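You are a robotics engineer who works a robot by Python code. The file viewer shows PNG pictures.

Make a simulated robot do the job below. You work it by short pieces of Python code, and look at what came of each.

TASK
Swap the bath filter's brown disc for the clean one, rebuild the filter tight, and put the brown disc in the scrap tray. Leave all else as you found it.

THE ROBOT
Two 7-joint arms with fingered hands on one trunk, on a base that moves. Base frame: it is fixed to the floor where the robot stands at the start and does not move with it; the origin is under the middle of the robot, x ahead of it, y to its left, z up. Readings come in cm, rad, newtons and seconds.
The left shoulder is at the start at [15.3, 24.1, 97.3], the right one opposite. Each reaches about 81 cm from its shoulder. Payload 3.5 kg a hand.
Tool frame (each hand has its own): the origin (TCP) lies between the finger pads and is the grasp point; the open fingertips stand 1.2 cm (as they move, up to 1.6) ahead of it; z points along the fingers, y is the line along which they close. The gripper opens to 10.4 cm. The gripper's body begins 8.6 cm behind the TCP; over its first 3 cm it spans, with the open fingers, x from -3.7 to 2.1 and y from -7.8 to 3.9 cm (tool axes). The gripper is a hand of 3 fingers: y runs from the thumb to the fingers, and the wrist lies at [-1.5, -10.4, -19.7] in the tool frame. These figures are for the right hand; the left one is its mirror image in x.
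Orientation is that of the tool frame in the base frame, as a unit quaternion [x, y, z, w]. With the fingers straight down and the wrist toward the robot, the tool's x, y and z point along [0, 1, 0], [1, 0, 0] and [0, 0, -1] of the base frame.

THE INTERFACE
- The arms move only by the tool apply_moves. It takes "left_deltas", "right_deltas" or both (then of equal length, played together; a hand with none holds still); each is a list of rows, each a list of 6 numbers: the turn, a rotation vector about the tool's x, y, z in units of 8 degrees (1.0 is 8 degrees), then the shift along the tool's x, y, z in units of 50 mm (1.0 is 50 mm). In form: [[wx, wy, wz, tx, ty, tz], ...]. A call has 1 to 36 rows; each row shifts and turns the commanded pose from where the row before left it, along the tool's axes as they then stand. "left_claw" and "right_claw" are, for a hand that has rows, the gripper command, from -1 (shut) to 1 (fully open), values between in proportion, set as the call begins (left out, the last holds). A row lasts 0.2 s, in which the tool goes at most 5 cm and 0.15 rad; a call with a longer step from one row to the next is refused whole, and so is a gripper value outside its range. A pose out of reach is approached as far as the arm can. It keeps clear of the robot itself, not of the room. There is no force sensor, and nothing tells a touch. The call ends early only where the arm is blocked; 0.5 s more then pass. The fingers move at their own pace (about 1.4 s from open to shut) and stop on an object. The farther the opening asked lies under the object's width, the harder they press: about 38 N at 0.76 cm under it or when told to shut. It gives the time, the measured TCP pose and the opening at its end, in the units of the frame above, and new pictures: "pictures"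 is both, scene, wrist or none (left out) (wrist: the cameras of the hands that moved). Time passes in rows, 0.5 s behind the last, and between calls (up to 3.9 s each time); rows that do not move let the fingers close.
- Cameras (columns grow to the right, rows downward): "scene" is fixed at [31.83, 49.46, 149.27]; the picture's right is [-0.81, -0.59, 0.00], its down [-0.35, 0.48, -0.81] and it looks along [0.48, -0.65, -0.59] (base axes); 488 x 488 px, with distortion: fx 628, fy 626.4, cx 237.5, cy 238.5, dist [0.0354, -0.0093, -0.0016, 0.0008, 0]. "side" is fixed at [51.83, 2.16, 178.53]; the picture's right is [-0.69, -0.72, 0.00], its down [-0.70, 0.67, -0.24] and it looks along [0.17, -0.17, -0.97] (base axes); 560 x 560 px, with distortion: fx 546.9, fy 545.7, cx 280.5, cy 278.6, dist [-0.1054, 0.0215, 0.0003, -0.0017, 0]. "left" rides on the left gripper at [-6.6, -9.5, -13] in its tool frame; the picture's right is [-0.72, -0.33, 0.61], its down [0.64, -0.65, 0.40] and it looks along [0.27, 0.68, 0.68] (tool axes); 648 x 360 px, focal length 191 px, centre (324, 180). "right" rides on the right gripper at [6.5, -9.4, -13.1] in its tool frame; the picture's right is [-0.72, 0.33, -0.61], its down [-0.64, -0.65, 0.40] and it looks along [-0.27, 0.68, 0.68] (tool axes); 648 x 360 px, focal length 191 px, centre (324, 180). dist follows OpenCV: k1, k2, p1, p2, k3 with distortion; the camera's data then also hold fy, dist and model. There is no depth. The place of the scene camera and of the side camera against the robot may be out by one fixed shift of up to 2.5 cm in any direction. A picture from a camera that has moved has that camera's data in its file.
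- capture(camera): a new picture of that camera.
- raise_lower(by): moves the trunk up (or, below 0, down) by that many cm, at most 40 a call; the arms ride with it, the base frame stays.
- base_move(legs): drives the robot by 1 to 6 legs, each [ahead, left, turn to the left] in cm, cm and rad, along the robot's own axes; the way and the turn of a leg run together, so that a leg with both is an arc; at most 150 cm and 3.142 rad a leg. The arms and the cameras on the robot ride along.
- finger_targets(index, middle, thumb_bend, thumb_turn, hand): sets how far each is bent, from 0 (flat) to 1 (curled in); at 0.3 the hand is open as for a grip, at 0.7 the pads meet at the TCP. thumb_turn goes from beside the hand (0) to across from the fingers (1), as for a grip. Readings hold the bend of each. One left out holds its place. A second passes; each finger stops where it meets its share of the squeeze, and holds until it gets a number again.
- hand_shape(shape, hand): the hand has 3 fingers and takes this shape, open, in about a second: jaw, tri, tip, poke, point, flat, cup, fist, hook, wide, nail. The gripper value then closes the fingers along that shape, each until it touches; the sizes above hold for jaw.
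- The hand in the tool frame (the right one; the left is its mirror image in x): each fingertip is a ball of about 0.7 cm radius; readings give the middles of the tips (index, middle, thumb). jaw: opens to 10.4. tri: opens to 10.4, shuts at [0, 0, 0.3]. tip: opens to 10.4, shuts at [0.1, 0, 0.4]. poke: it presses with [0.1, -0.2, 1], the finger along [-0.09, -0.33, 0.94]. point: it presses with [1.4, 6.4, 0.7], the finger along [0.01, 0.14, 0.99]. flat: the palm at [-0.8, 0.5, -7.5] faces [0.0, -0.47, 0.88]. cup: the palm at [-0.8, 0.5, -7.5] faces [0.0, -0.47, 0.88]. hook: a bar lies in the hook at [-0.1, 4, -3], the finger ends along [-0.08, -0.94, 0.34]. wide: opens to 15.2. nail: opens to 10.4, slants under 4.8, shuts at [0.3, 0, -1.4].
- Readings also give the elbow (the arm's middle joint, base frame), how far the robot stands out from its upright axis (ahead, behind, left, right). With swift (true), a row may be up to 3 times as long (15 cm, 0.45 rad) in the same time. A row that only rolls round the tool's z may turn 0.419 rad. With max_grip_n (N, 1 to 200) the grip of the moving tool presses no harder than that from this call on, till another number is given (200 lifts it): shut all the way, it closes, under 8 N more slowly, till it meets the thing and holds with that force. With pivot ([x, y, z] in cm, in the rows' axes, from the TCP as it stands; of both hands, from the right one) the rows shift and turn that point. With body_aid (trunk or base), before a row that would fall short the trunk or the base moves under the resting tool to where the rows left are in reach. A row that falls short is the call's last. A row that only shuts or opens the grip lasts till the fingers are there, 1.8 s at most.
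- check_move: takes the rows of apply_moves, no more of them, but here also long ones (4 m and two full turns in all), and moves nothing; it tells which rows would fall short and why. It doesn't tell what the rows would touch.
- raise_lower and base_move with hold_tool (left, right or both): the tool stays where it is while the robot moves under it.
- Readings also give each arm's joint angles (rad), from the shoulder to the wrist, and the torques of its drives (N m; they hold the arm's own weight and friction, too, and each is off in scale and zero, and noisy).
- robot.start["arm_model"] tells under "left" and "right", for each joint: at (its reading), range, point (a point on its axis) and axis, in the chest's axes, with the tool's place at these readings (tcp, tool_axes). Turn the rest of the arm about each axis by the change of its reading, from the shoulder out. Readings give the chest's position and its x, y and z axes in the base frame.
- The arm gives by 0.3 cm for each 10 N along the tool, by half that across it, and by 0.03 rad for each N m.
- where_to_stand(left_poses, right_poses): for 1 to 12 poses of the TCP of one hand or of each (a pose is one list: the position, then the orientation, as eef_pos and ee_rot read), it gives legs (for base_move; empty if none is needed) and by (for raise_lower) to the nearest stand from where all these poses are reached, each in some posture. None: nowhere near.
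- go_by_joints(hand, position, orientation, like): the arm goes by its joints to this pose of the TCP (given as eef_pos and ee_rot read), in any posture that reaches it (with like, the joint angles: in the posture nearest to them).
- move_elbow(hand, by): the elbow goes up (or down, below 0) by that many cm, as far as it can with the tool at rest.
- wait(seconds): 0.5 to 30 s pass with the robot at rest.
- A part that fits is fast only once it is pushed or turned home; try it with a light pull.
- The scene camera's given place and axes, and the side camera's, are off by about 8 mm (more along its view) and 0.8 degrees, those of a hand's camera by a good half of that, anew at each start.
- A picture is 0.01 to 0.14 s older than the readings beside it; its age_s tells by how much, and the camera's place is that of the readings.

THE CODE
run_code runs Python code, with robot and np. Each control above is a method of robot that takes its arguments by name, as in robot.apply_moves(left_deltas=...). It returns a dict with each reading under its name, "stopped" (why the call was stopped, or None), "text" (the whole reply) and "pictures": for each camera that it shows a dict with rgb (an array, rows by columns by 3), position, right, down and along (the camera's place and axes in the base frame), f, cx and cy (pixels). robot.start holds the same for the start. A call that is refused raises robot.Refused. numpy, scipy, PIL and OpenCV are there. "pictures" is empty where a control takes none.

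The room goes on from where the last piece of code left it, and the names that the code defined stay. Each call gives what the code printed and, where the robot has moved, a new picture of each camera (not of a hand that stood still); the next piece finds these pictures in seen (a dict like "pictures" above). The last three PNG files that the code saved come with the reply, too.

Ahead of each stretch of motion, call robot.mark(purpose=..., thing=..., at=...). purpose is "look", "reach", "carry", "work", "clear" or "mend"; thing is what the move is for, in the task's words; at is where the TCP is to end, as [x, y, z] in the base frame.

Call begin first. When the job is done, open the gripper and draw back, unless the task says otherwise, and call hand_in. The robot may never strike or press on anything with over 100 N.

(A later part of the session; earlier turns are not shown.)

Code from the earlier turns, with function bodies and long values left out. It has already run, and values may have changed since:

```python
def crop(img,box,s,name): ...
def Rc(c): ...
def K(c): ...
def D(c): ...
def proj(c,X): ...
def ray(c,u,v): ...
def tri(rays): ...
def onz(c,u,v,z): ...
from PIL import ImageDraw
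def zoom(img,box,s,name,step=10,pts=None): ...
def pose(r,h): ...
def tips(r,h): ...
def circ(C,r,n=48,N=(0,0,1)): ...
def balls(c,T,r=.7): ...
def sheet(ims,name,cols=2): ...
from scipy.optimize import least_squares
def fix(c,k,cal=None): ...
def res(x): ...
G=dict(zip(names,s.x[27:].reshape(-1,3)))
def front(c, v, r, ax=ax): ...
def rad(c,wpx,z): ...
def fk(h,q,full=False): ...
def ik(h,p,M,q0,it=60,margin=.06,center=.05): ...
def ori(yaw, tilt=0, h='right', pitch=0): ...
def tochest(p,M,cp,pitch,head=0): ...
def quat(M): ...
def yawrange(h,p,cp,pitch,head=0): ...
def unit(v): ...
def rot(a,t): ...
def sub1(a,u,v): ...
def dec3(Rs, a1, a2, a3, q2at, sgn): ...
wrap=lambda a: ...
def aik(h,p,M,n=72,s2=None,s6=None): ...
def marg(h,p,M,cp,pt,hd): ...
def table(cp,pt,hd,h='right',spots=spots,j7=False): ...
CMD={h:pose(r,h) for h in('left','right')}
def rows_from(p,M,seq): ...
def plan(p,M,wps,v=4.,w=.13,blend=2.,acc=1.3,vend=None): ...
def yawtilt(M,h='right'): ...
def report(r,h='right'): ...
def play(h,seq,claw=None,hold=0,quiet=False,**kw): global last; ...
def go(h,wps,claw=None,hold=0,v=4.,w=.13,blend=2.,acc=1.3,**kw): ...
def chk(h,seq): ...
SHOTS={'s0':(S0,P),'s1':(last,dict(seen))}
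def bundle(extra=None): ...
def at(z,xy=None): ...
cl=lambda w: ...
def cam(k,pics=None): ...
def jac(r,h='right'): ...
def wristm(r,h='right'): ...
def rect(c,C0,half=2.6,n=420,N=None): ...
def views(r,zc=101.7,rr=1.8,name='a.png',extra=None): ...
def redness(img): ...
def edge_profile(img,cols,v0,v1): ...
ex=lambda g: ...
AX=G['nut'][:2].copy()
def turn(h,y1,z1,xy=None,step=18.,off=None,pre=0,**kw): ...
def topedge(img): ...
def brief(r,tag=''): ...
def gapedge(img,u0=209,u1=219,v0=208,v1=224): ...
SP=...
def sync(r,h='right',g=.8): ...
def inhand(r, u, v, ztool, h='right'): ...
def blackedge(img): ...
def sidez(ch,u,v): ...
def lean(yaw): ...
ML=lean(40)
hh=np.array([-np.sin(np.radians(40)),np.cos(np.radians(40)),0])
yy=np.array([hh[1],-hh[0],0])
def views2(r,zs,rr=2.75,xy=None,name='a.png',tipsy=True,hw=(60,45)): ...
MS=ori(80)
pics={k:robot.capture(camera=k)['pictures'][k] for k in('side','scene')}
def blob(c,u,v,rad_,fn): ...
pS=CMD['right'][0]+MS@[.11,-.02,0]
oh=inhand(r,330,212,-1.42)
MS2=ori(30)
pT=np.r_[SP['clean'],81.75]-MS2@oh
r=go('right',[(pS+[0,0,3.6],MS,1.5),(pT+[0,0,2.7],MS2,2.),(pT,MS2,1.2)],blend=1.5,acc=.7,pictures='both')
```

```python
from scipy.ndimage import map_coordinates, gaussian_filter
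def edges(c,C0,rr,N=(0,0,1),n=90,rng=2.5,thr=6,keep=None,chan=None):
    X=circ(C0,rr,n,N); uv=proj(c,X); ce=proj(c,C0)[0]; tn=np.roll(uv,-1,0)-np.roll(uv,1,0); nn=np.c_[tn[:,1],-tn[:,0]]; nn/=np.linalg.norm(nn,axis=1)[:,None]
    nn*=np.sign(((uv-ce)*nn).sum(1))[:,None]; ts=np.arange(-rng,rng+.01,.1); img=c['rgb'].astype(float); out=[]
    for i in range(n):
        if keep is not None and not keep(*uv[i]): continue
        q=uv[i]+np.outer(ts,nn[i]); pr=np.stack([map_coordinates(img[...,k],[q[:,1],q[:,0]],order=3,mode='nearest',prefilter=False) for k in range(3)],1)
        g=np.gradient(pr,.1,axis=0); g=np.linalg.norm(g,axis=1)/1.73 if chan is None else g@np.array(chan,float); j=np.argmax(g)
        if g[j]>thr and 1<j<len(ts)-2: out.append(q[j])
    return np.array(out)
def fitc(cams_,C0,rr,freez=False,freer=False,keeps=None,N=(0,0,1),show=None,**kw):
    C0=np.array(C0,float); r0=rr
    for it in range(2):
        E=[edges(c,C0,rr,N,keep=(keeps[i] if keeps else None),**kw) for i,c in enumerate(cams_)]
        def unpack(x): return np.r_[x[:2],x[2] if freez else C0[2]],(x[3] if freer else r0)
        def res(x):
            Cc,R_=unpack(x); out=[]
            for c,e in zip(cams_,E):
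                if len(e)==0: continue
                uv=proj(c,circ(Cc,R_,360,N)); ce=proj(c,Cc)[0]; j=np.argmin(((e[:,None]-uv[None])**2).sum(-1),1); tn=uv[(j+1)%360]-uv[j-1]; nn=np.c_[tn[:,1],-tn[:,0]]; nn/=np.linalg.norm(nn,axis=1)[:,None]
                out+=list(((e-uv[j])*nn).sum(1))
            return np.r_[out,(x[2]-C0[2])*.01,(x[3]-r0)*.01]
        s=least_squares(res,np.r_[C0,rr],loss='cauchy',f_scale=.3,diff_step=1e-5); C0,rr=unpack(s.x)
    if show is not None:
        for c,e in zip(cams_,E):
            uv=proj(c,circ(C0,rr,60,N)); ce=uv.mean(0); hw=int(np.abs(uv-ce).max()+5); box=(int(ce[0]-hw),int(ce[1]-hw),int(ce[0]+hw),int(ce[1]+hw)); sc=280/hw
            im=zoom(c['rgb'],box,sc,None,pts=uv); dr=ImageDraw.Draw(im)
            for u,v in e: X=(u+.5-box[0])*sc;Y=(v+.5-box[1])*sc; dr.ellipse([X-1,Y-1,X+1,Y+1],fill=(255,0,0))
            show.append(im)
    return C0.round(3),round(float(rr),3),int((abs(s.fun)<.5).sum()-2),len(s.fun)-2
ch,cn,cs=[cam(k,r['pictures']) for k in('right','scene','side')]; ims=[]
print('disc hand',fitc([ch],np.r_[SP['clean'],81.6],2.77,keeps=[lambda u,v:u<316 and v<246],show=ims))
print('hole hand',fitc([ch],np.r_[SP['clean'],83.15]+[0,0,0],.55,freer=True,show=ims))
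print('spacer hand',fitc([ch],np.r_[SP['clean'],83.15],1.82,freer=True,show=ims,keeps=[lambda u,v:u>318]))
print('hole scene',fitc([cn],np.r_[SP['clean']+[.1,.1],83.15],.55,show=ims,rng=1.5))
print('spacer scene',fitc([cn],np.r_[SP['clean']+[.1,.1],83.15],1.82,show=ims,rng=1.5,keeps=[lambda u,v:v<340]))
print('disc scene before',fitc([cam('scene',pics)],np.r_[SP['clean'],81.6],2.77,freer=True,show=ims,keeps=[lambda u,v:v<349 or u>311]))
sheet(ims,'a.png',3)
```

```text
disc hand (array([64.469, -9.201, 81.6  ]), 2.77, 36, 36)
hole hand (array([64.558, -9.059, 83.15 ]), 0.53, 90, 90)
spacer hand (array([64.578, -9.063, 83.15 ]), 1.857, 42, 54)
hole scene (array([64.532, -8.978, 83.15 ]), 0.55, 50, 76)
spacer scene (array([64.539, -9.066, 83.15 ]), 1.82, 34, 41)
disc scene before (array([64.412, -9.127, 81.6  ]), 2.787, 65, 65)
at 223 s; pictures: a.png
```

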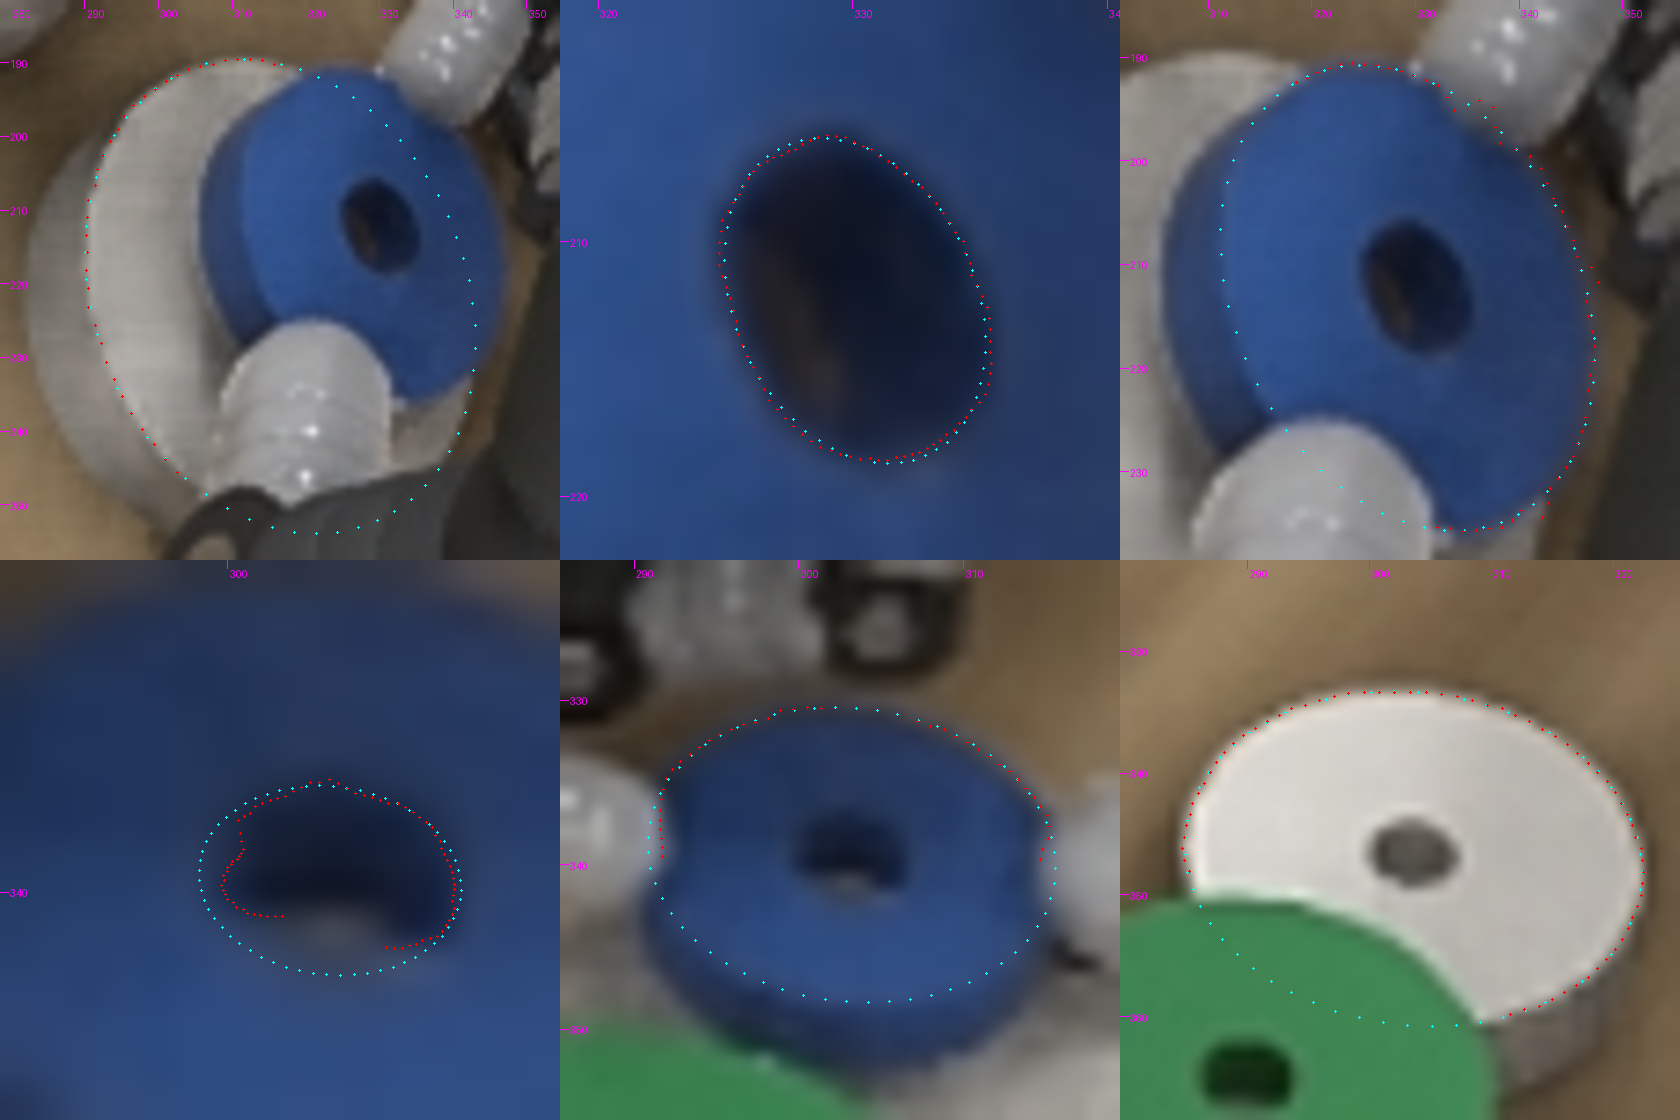

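```python
p1=CMD['right'][0]+[-.11,-.11,0]
r=go('right',[(p1+[0,0,-.35],None),(p1+[0,0,-.92],None)],v=.35,blend=.2,pictures='both'); SHOTS['n6']=(r,dict(r['pictures']))
robot.mark(purpose='clear',thing='blue spacer',at=list(p1+[0,0,3.5]))
r=play('right',[],claw=cl(4.4),hold=1,pictures='both',quiet=True); SHOTS['n7']=(r,dict(r['pictures']))
r=go('right',[(p1+[0,0,1.2],None,1.),(p1+[0,0,4.3],lean(35))],blend=1,pictures='both'); r['pictures'].update(robot.capture(camera='side')['pictures']); SHOTS['n8']=(r,dict(r['pictures']))
ch,cn,cs=[cam(k,r['pictures']) for k in('right','scene','side')]; ims=[]
for c,nm in [(ch,'hand'),(cn,'scene'),(cs,'side')]:
    print(nm,'disc',fitc([c],np.r_[SP['clean'],81.6],2.78,show=ims,rng=2),'spacer',fitc([c],np.r_[SP['clean'],82.28],1.85,show=ims,rng=2))
sheet(ims,'a.png',2)
```

```text
t 223.7 stop None pos [64.44 -9.33 80.95] ytp (np.float64(30.0), np.float64(0.21), np.float64(0.14)) err [-0.   -0.04  0.12] [ 0.26 -0.02 -0.  ] w 3.27
  tips [[0.26, 2.34, -1.35], [-0.86, -0.32, -5.66], [0.25, -2.55, -1.47]] bend [0.7, 0.99, 0.5, 1.0]
  q [1.276, 0.888, -1.655, 2.164, 0.529, -0.977, 1.035] tq [8.29, 1.46, 4.64, 3.04, -0.33, 0.26, 0.13] el [47.47, -41.7, 107.35] chest [26.49, 3.97, 117.12]
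t 228.1 stop None pos [64.45 -9.35 86.  ] ytp (np.float64(34.64), np.float64(23.15), np.float64(1.95)) err [ 0.01 -0.06 -0.05] [ 0.1   0.13 -0.36] w 4.44
  tips [[0.04, 3.06, -1.43], [-0.91, -0.51, -4.82], [0.12, -3.01, -1.57]] bend [0.62, 0.93, 0.4, 1.0]
  q [1.412, 1.058, -1.674, 2.056, 1.278, -0.536, 0.555] tq [8.75, 1.98, 5.72, 2.43, -0.06, 0.68, 0.11] el [44.68, -45.0, 111.28] chest [26.45, 3.89, 117.0]
hand disc (array([64.485, -9.134, 81.6  ]), 2.78, 69, 70) spacer (array([64.504, -9.144, 82.28 ]), 1.85, 49, 68)
scene disc (array([64.406, -9.102, 81.6  ]), 2.78, 49, 68) spacer (array([64.42 , -9.238, 82.28 ]), 1.85, 66, 79)
side disc (array([64.406, -9.098, 81.6  ]), 2.78, 83, 90) spacer (array([64.37 , -9.154, 82.28 ]), 1.85, 87, 90)
at 228 s; pictures: scene, right, side, a.png
```

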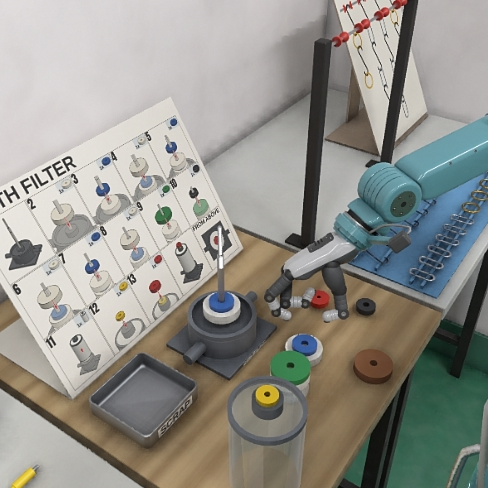

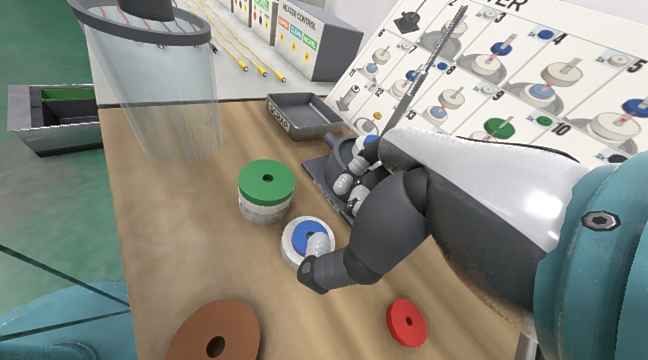

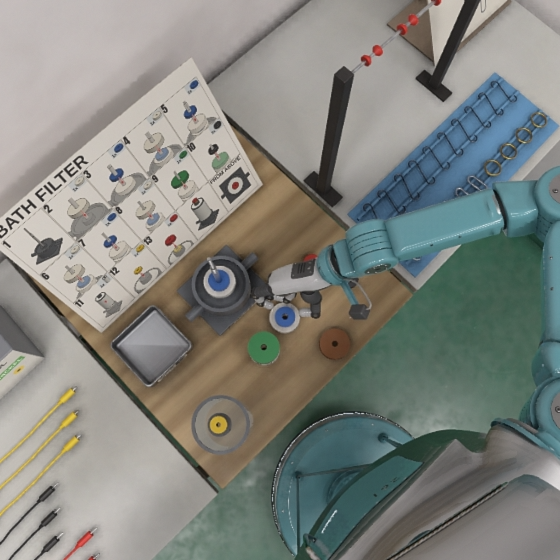

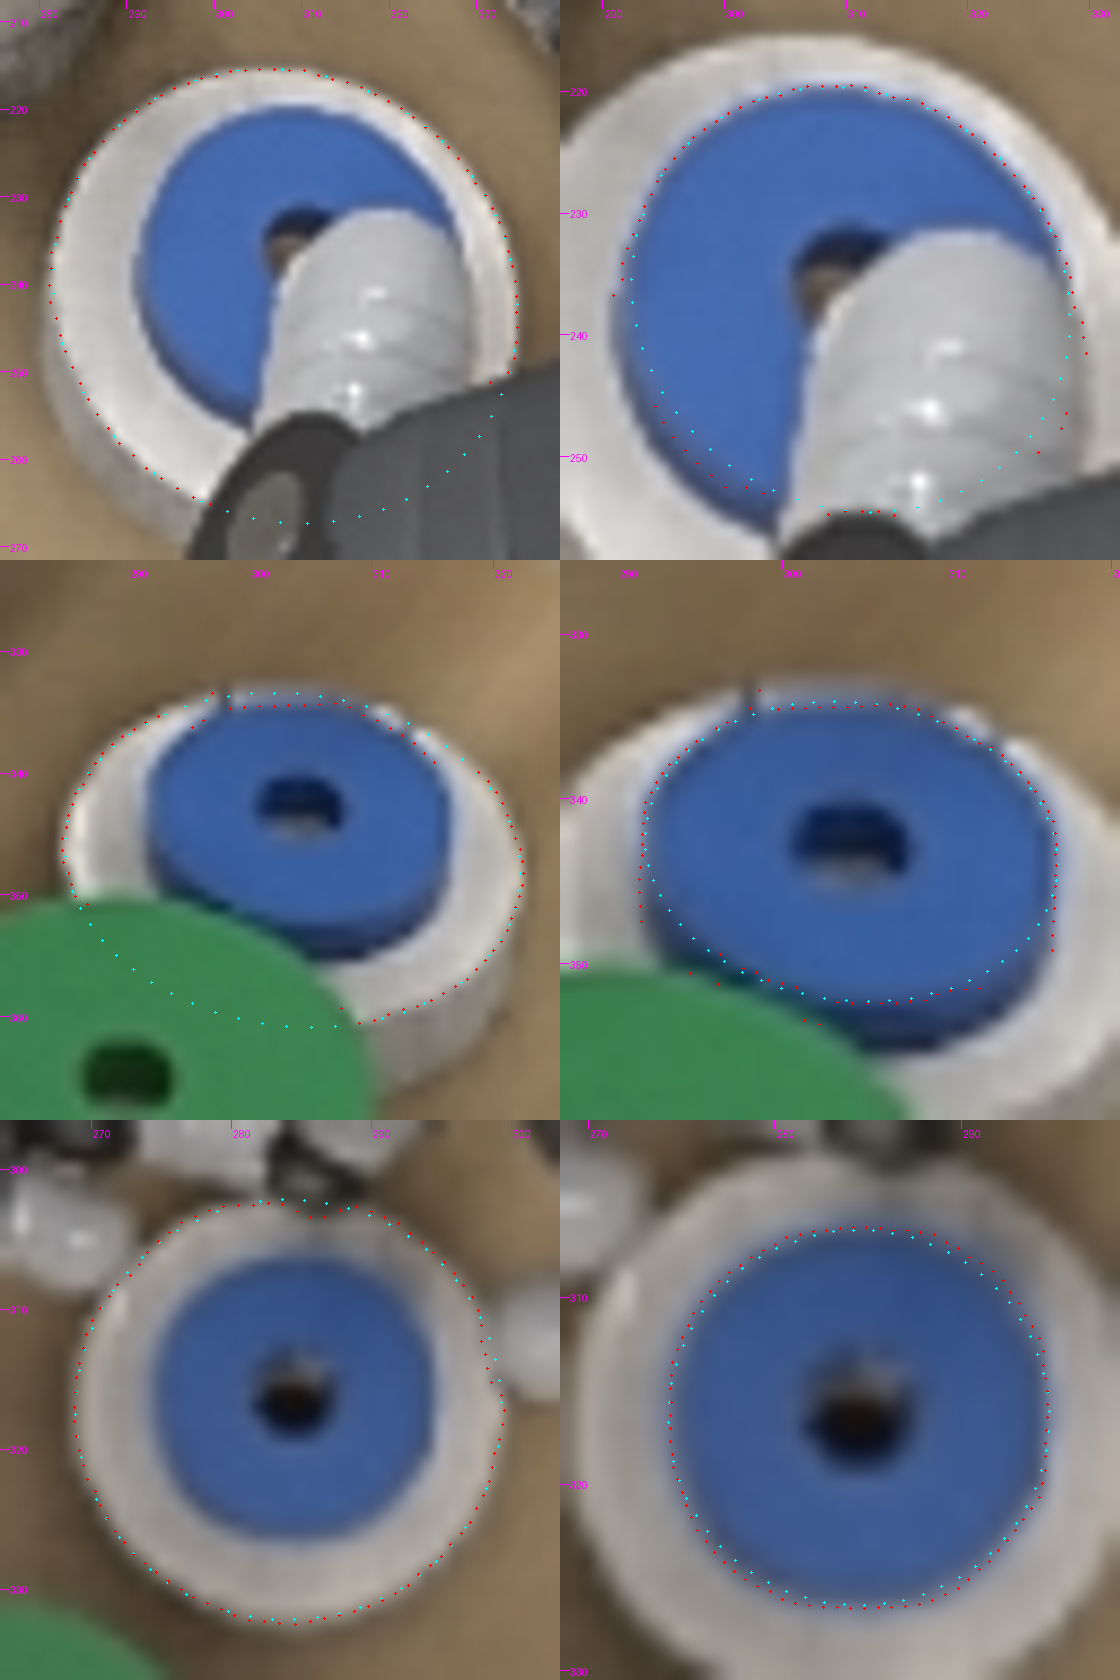

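```python
SP['clean']=np.array([64.41,-9.11]); pC=np.r_[SP['clean'],81.48]+.05*yy
robot.mark(purpose='reach',thing='clean disc with the spacer on it',at=list(pC))
r=robot.hand_shape(shape='jaw',hand='right'); last=r; report(r)
r=play('right',[CMD['right']]*1+plan(*CMD['right'],[(pC+[0,0,2.2],ML,.9),(pC,ML,.8)],blend=1),claw=cl(6.6),max_grip_n=10,pictures='both'); r['pictures'].update(robot.capture(camera='side')['pictures']); SHOTS['c0']=(r,dict(r['pictures']))
ch,cn,cs=[cam(k,r['pictures']) for k in('right','scene','side')]; ims=[]
p,M_=pose(r,'right'); X=fitc([ch],np.r_[SP['clean'],82.3],.53,show=ims,rng=2); print(X,'rel h,y',(X[0]-p)@hh,(X[0]-p)@yy); print(tips(r,'right').round(2))
views2(r,[81.6,82.3],xy=SP['clean'],name='a.png')
```

```text
t 229.0 stop None pos [64.38 -9.3  86.15] ytp (np.float64(34.64), np.float64(23.15), np.float64(1.95)) err [-0.06 -0.01  0.1 ] [ 0.1   0.13 -0.36] w 9.48
  tips [[0.62, 5.61, 0.4], [-1.1, 5.05, 0.34], [0.03, -5.93, 0.23]] bend [0.33, 0.36, 0.33, 0.97]
  q [1.414, 1.056, -1.674, 2.053, 1.279, -0.538, 0.555] tq [9.31, 1.33, 5.82, 2.37, 0.02, 0.66, 0.06] el [44.95, -44.83, 111.32] chest [26.45, 3.89, 117.0]
t 231.4 stop None pos [64.51 -9.04 81.56] ytp (np.float64(40.04), np.float64(23.27), np.float64(2.17)) err [0.06 0.04 0.08] [0.33 0.05 0.05] w 6.63
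  tips [[0.63, 4.04, 0.41], [-1.17, 4.05, 0.27], [0.0, -4.12, 0.27]] bend [0.45, 0.45, 0.45, 0.99]
  q [1.34, 0.986, -1.709, 1.915, 1.438, -0.457, 0.271] tq [8.53, 1.46, 5.08, 1.92, -0.02, 0.39, 0.01] el [46.11, -43.66, 109.3] chest [26.45, 3.89, 117.0]
(array([64.393, -9.278, 82.3  ]), 0.53, 90, 90) rel h,y -0.10711242712898983 -0.24261065095032103
[[ 67.13  -5.87  81.59]
 [ 68.25  -7.16  81.  ]
 [ 61.3  -11.6   81.16]]
at 231 s; pictures: scene, right, side, a.png
```

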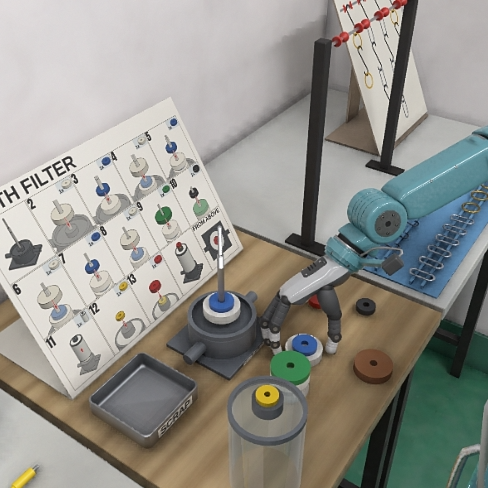

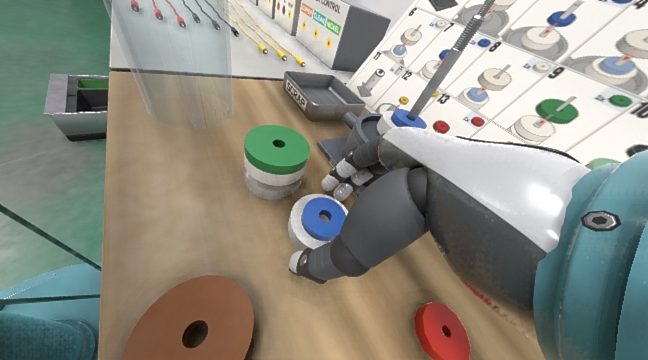

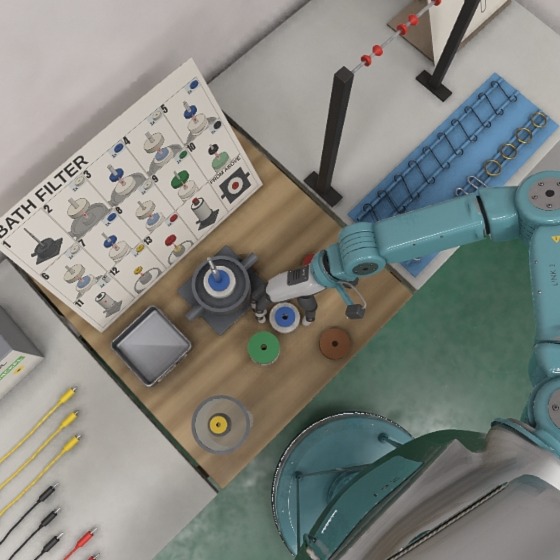

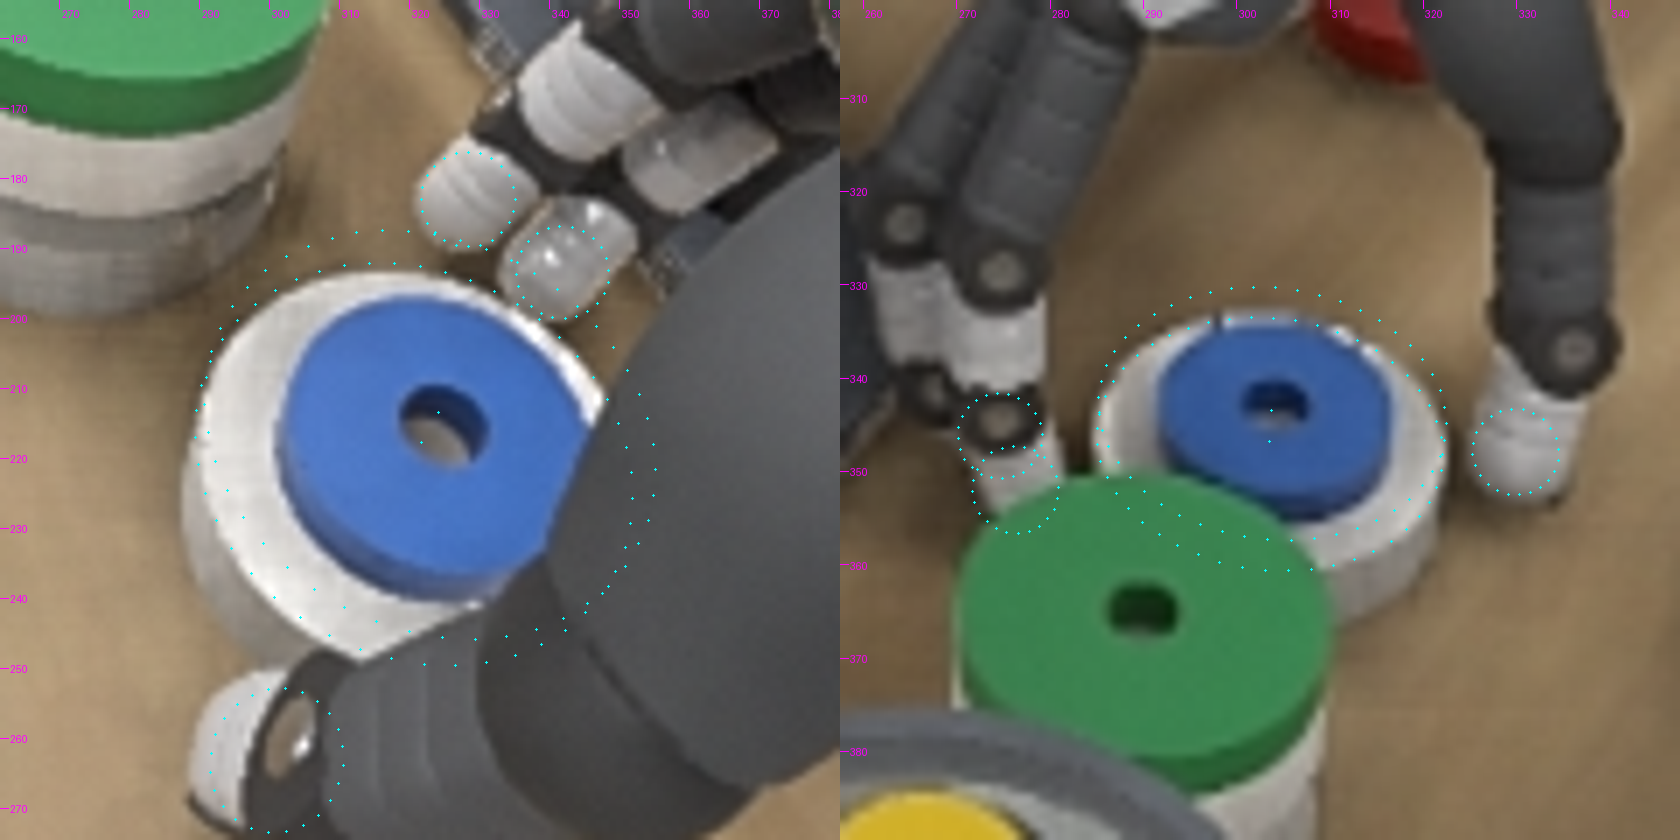

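```python
robot.mark(purpose='carry',thing='clean disc with the spacer onto the rod',at=list(at(89.3)))
r=play('right',[],claw=-1,hold=1,max_grip_n=10,pictures='both'); SHOTS['c1']=(r,dict(r['pictures']))
assert 4.3<r['right_width']<5.2
p0=CMD['right'][0]; pR=at(103.5)+.2*yy+.05*hh
r=go('right',[(p0+[0,0,2],ML,.8),(np.r_[p0[:2],105],ML,2.8),(pR+[0,0,1.8],ML,2.6),(pR,ML,.8)],blend=3,acc=.7,pictures='both'); r['pictures'].update(robot.capture(camera='side')['pictures']); SHOTS['c2']=(r,dict(r['pictures']))
views2(r,[102.1,103.55,104.25],name='a.png',tipsy=False)
zoom(r['pictures']['side']['rgb'],(175,220,245,290),12,'b.png')
```

```text
t 232.8 stop None pos [64.48 -9.06 81.57] ytp (np.float64(39.93), np.float64(23.26), np.float64(2.15)) err [0.03 0.02 0.09] [ 0.31  0.06 -0.06] w 4.99
  tips [[0.55, 2.94, 0.42], [-1.16, 3.23, 0.2], [-0.01, -3.46, 0.31]] bend [0.52, 0.51, 0.5, 1.0]
  q [1.34, 0.988, -1.709, 1.916, 1.435, -0.457, 0.272] tq [8.85, 2.5, 4.96, 1.88, -0.08, 0.33, 0.07] el [46.11, -43.66, 109.3] chest [26.43, 3.89, 117.0]
t 237.1 stop None pos [ 76.43  -4.52 103.64] ytp (np.float64(39.88), np.float64(23.26), np.float64(1.88)) err [ 0.01 -0.03  0.14] [ 0.13  0.27 -0.11] w 4.73
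  tips [[0.59, 2.92, 0.47], [-1.18, 3.07, 0.39], [-0.03, -3.34, 0.24]] bend [0.53, 0.52, 0.52, 1.0]
  q [1.733, 0.703, -1.454, 1.543, 1.847, -0.956, 0.202] tq [13.57, 0.25, 6.55, 0.86, 0.21, 0.69, 0.05] el [53.29, -37.32, 117.09] chest [26.35, 3.8, 117.16]
at 237 s; pictures: scene, right, side, a.png, b.png
```

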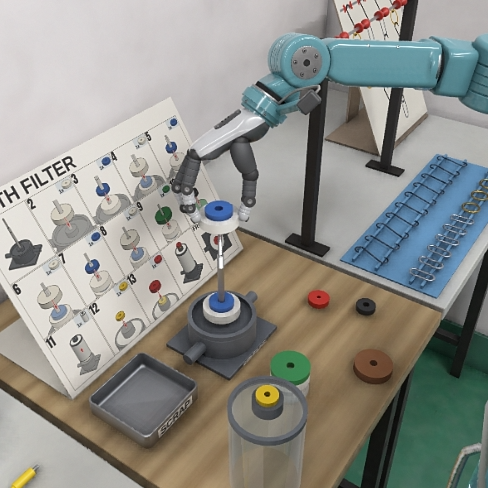

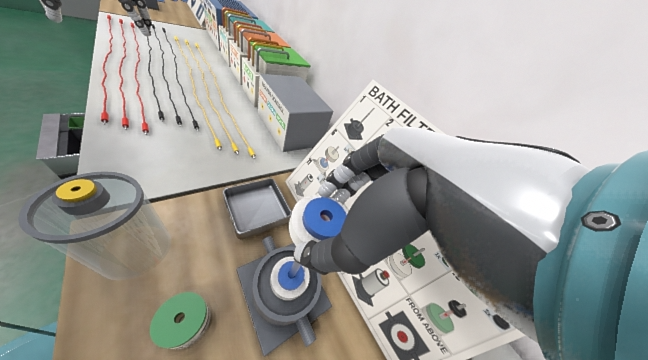

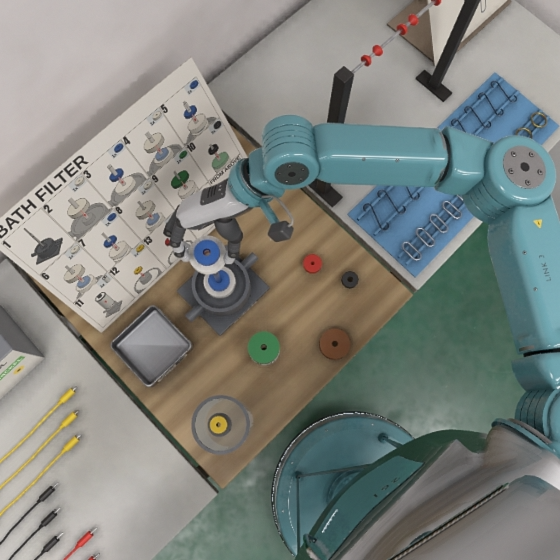

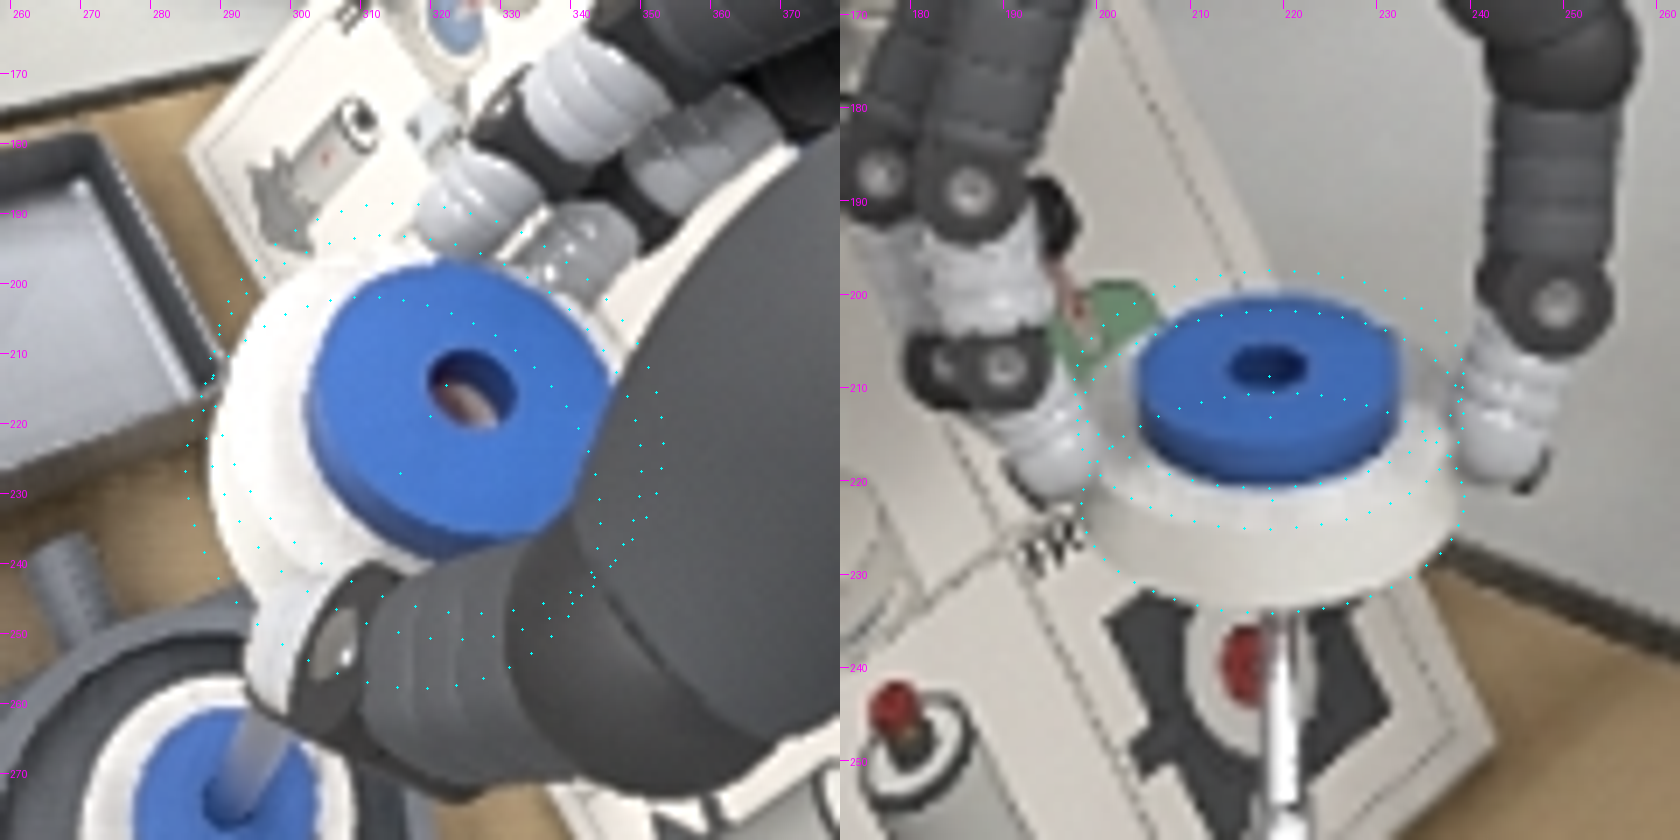

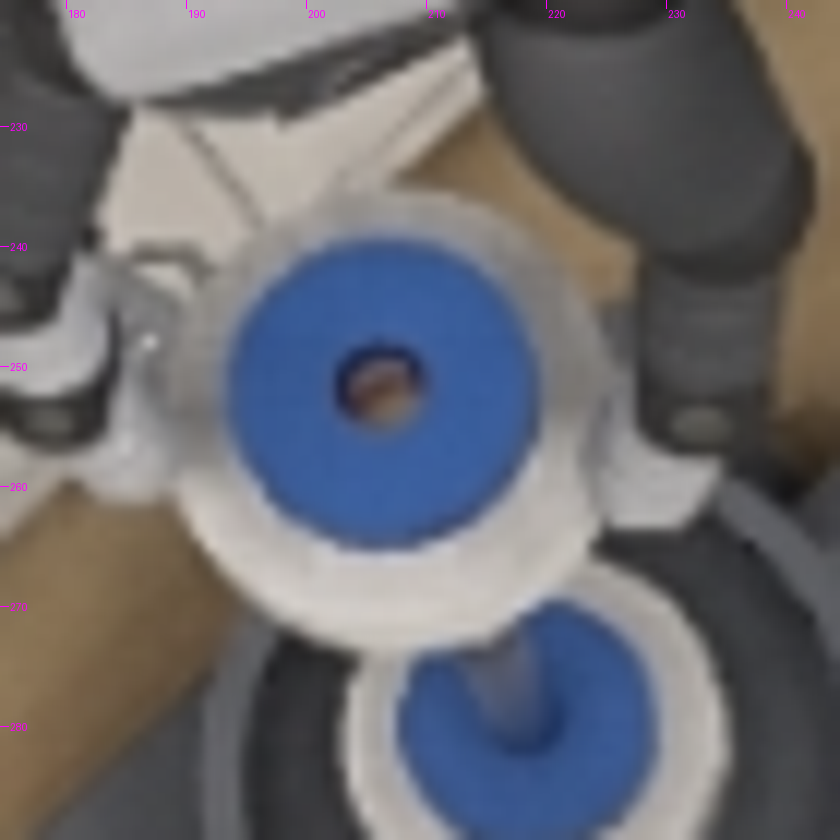

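```python
def fitpose(items,C0,N0=(0,0,1),show=None,its=3,rng=2.,thr=6,fixn=False):
    """items: (camera, dz along the axis, radius, keep) -> centre and normal"""
    x=np.r_[C0,N0[0],N0[1]].astype(float)
    def un(x): N=unit([x[3],x[4],1]); return x[:3],N
    for it in range(its):
        Cc,N=un(x); E=[edges(c,Cc+dz*N,rr,N,rng=rng if it==0 else 1.3,thr=thr,keep=k) for c,dz,rr,k in items]
        def res(x):
            Cc,N=un(x); out=[]
            for (c,dz,rr,k),e in zip(items,E):
                if len(e)==0: continue
                uv=proj(c,circ(Cc+dz*N,rr,360,N)); j=np.argmin(((e[:,None]-uv[None])**2).sum(-1),1); tn=uv[(j+1)%360]-uv[j-1]; nn=np.c_[tn[:,1],-tn[:,0]]; nn/=np.linalg.norm(nn,axis=1)[:,None]
                out+=list(((e-uv[j])*nn).sum(1))
            return np.r_[out,x[3:]*(1e3 if fixn else .01)]
        s=least_squares(res,x,loss='cauchy',f_scale=.3,x_scale=[1,1,1,.3,.3],diff_step=None); x=s.x
    Cc,N=un(x)
    if show is not None:
        done={}
        for (c,dz,rr,k),e in zip(items,E):
            uv=proj(c,circ(Cc+dz*N,rr,60,N))
            if id(c) not in done:
                u0=proj(c,circ(Cc,3.1,30,N)); ce=u0.mean(0); hw=int(np.abs(u0-ce).max()+6); box=(int(ce[0]-hw),int(ce[1]-hw),int(ce[0]+hw),int(ce[1]+hw)); sc=330/hw
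                im=zoom(c['rgb'],box,sc,None); done[id(c)]=(im,box,sc); show.append(im)
            im,box,sc=done[id(c)]; dr=ImageDraw.Draw(im)
            for pts,col in((uv,(0,255,255)),(e,(255,0,0))):
                for u,v in pts: X=(u+.5-box[0])*sc;Y=(v+.5-box[1])*sc; dr.ellipse([X-1,Y-1,X+1,Y+1],fill=col)
    print('centre',Cc.round(2),'off axis',(Cc[:2]-AX).round(2),'tilt h,y deg',np.degrees([N@hh,N@yy]).round(1),'inliers',int((abs(s.fun)<.5).sum()),len(s.fun))
    return Cc,N
ch,cn,cs=[cam(k,r['pictures']) for k in('right','scene','side')]; ims=[]
X,e=tri([ray(cn,218.3,207.8),ray(cs,206.2,251.8)]); print(X.round(2),e, tri([ray(cn,218.3,207.8),ray(cs,206.2,251.8),ray(ch,326,215)]))
Cc,N=fitpose([(cn,0,1.85,lambda u,v:v<208),(cn,-.7,1.85,lambda u,v:v>214),(cn,0,.53,None),(cn,-2.15,2.78,lambda u,v:v>226),(cs,0,1.85,lambda u,v:v<255),(cs,-.7,1.85,lambda u,v:v>258),(cs,0,.53,lambda u,v:v<253)],X,show=ims)
Ch,Nh=fitpose([(ch,0,1.85,lambda u,v:v<215),(ch,-.7,1.85,lambda u,v:v>222 and u<325),(ch,0,.53,None),(ch,-2.15,2.78,lambda u,v:v>218 and u<297)],X,show=ims)
sheet(ims,'a.png',3)
```

```text
[ 76.43  -4.8  104.28] [0.006243906545487686, 0.00624390654548838] (array([ 76.47432849,  -4.81620504, 104.28447784]), [0.028878804665867456, 0.0468992267936046, 0.0737269233674228])
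centre [ 76.46  -4.83 104.22] off axis [ 0.17 -0.17] tilt h,y deg [2.4 0.5] inliers 324 347
centre [ 76.49  -4.86 104.4 ] off axis [ 0.19 -0.21] tilt h,y deg [1.1 0.5] inliers 163 169
at 237 s; pictures: a.png
```

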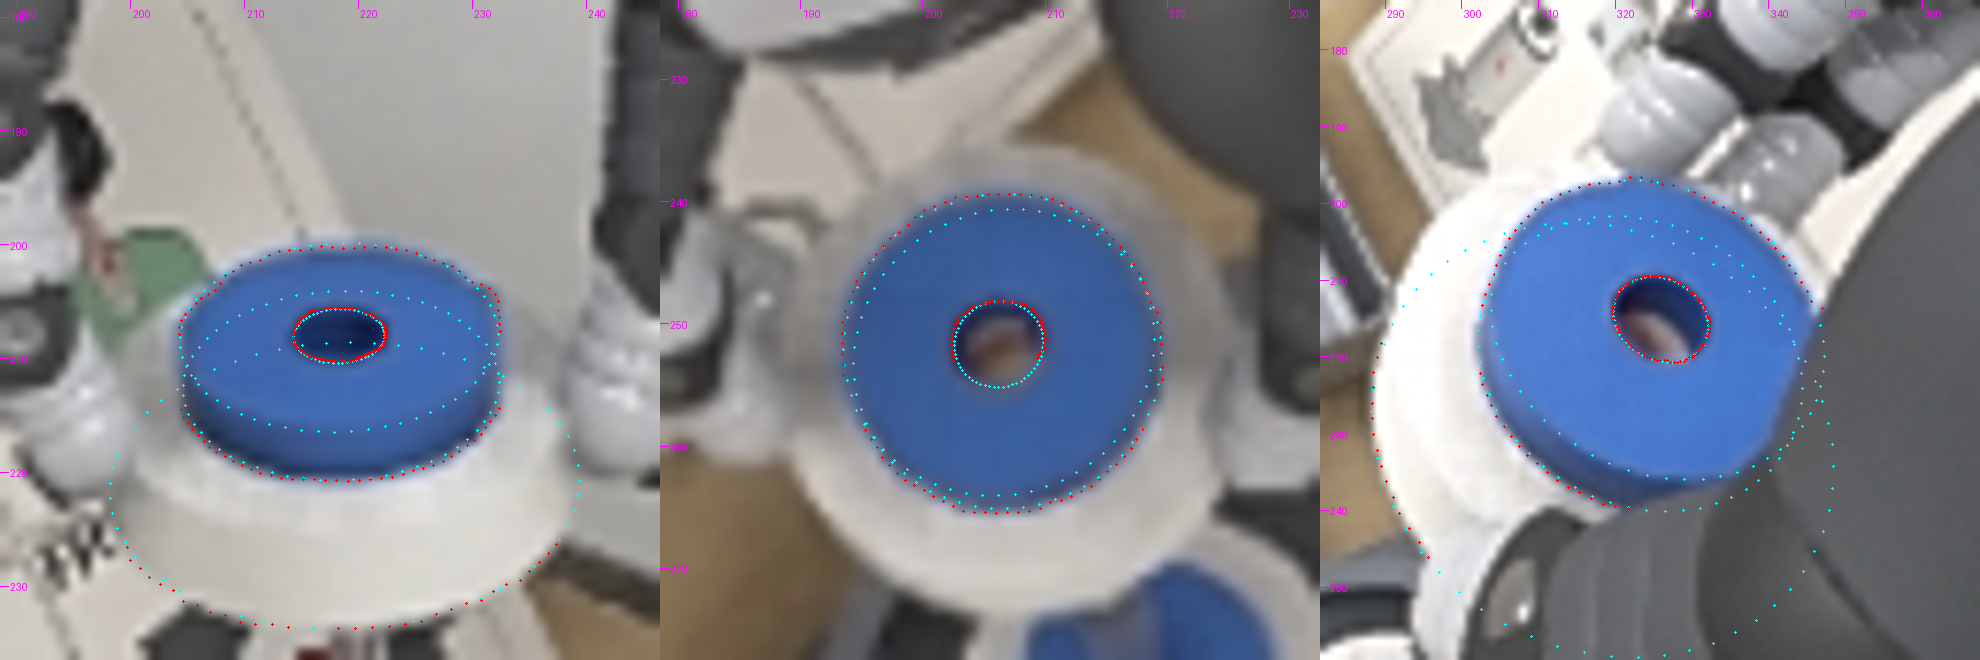

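```python
REF=tri([ray(cn,219.0,224.7),ray(cs,208.4,258.1)])[0]; print('axis in the fixed cameras',REF.round(2))
d=REF[:2]-(Cc[:2]-1.5*.03*hh[:2]); print(d.round(2))
p1=CMD['right'][0]+np.r_[d,0]
r=go('right',[(p1+[0,0,-.3],None,.3),(p1+[0,0,-2],None,.45),(p1+[0,0,-5],None,.8)],blend=.15,pictures='both'); r['pictures'].update(robot.capture(camera='side')['pictures']); SHOTS['c3']=(r,dict(r['pictures'])); print(wristm(r).round(2))
def disc_state(r,ztop):
    ch,cn,cs=[cam(k,r['pictures']) for k in('right','scene','side')]; ims=[]; X=at(ztop)
    un,vn=proj(cn,X)[0]; us,vs=proj(cs,X)[0]
    A=fitpose([(cn,0,1.85,lambda u,v:v<vn and abs(u-un)>4),(cn,-.7,1.85,lambda u,v:v>vn+6),(cn,-2.15,2.78,lambda u,v:v>vn+17),(cs,0,1.85,lambda u,v:v<vs+3),(cs,-.7,1.85,lambda u,v:v>vs+6)],X,show=ims)
    B=fitpose([(ch,0,1.85,lambda u,v:v<215 and u<325),(ch,-.7,1.85,lambda u,v:v>222 and u<325),(ch,-2.15,2.78,lambda u,v:v>218 and u<297)],X+[0,0,.1],show=ims)
    sheet(ims,'a.png',3); zoom(ch['rgb'],(300,175,360,235),16,'b.png'); return A,B
A,B=disc_state(r,99.22)
```

```text
axis in the fixed cameras [ 76.28  -4.65 101.68]
[-0.21  0.21]
t 240.0 stop None pos [76.3  -4.28 98.5 ] ytp (np.float64(39.94), np.float64(23.36), np.float64(2.1)) err [ 0.09 -0.01  0.  ] [ 0.35  0.17 -0.05] w 4.73
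  tips [[0.59, 2.92, 0.47], [-1.18, 3.07, 0.39], [-0.03, -3.34, 0.24]] bend [0.53, 0.52, 0.52, 1.0]
  q [1.667, 0.709, -1.511, 1.562, 1.81, -0.857, 0.182] tq [13.17, -0.42, 6.8, 0.67, 0.32, 0.54, 0.01] el [53.15, -37.77, 115.33] chest [26.46, 3.95, 116.98]
[-0.46  0.41 -0.3 ]
centre [76.28 -4.52 99.21] off axis [-0.02  0.13] tilt h,y deg [ 4.8 -0.3] inliers 172 186
centre [76.32 -4.53 98.99] off axis [0.02 0.12] tilt h,y deg [-0.1 -2. ] inliers 57 60
at 240 s; pictures: scene, right, side, a.png, b.png
```

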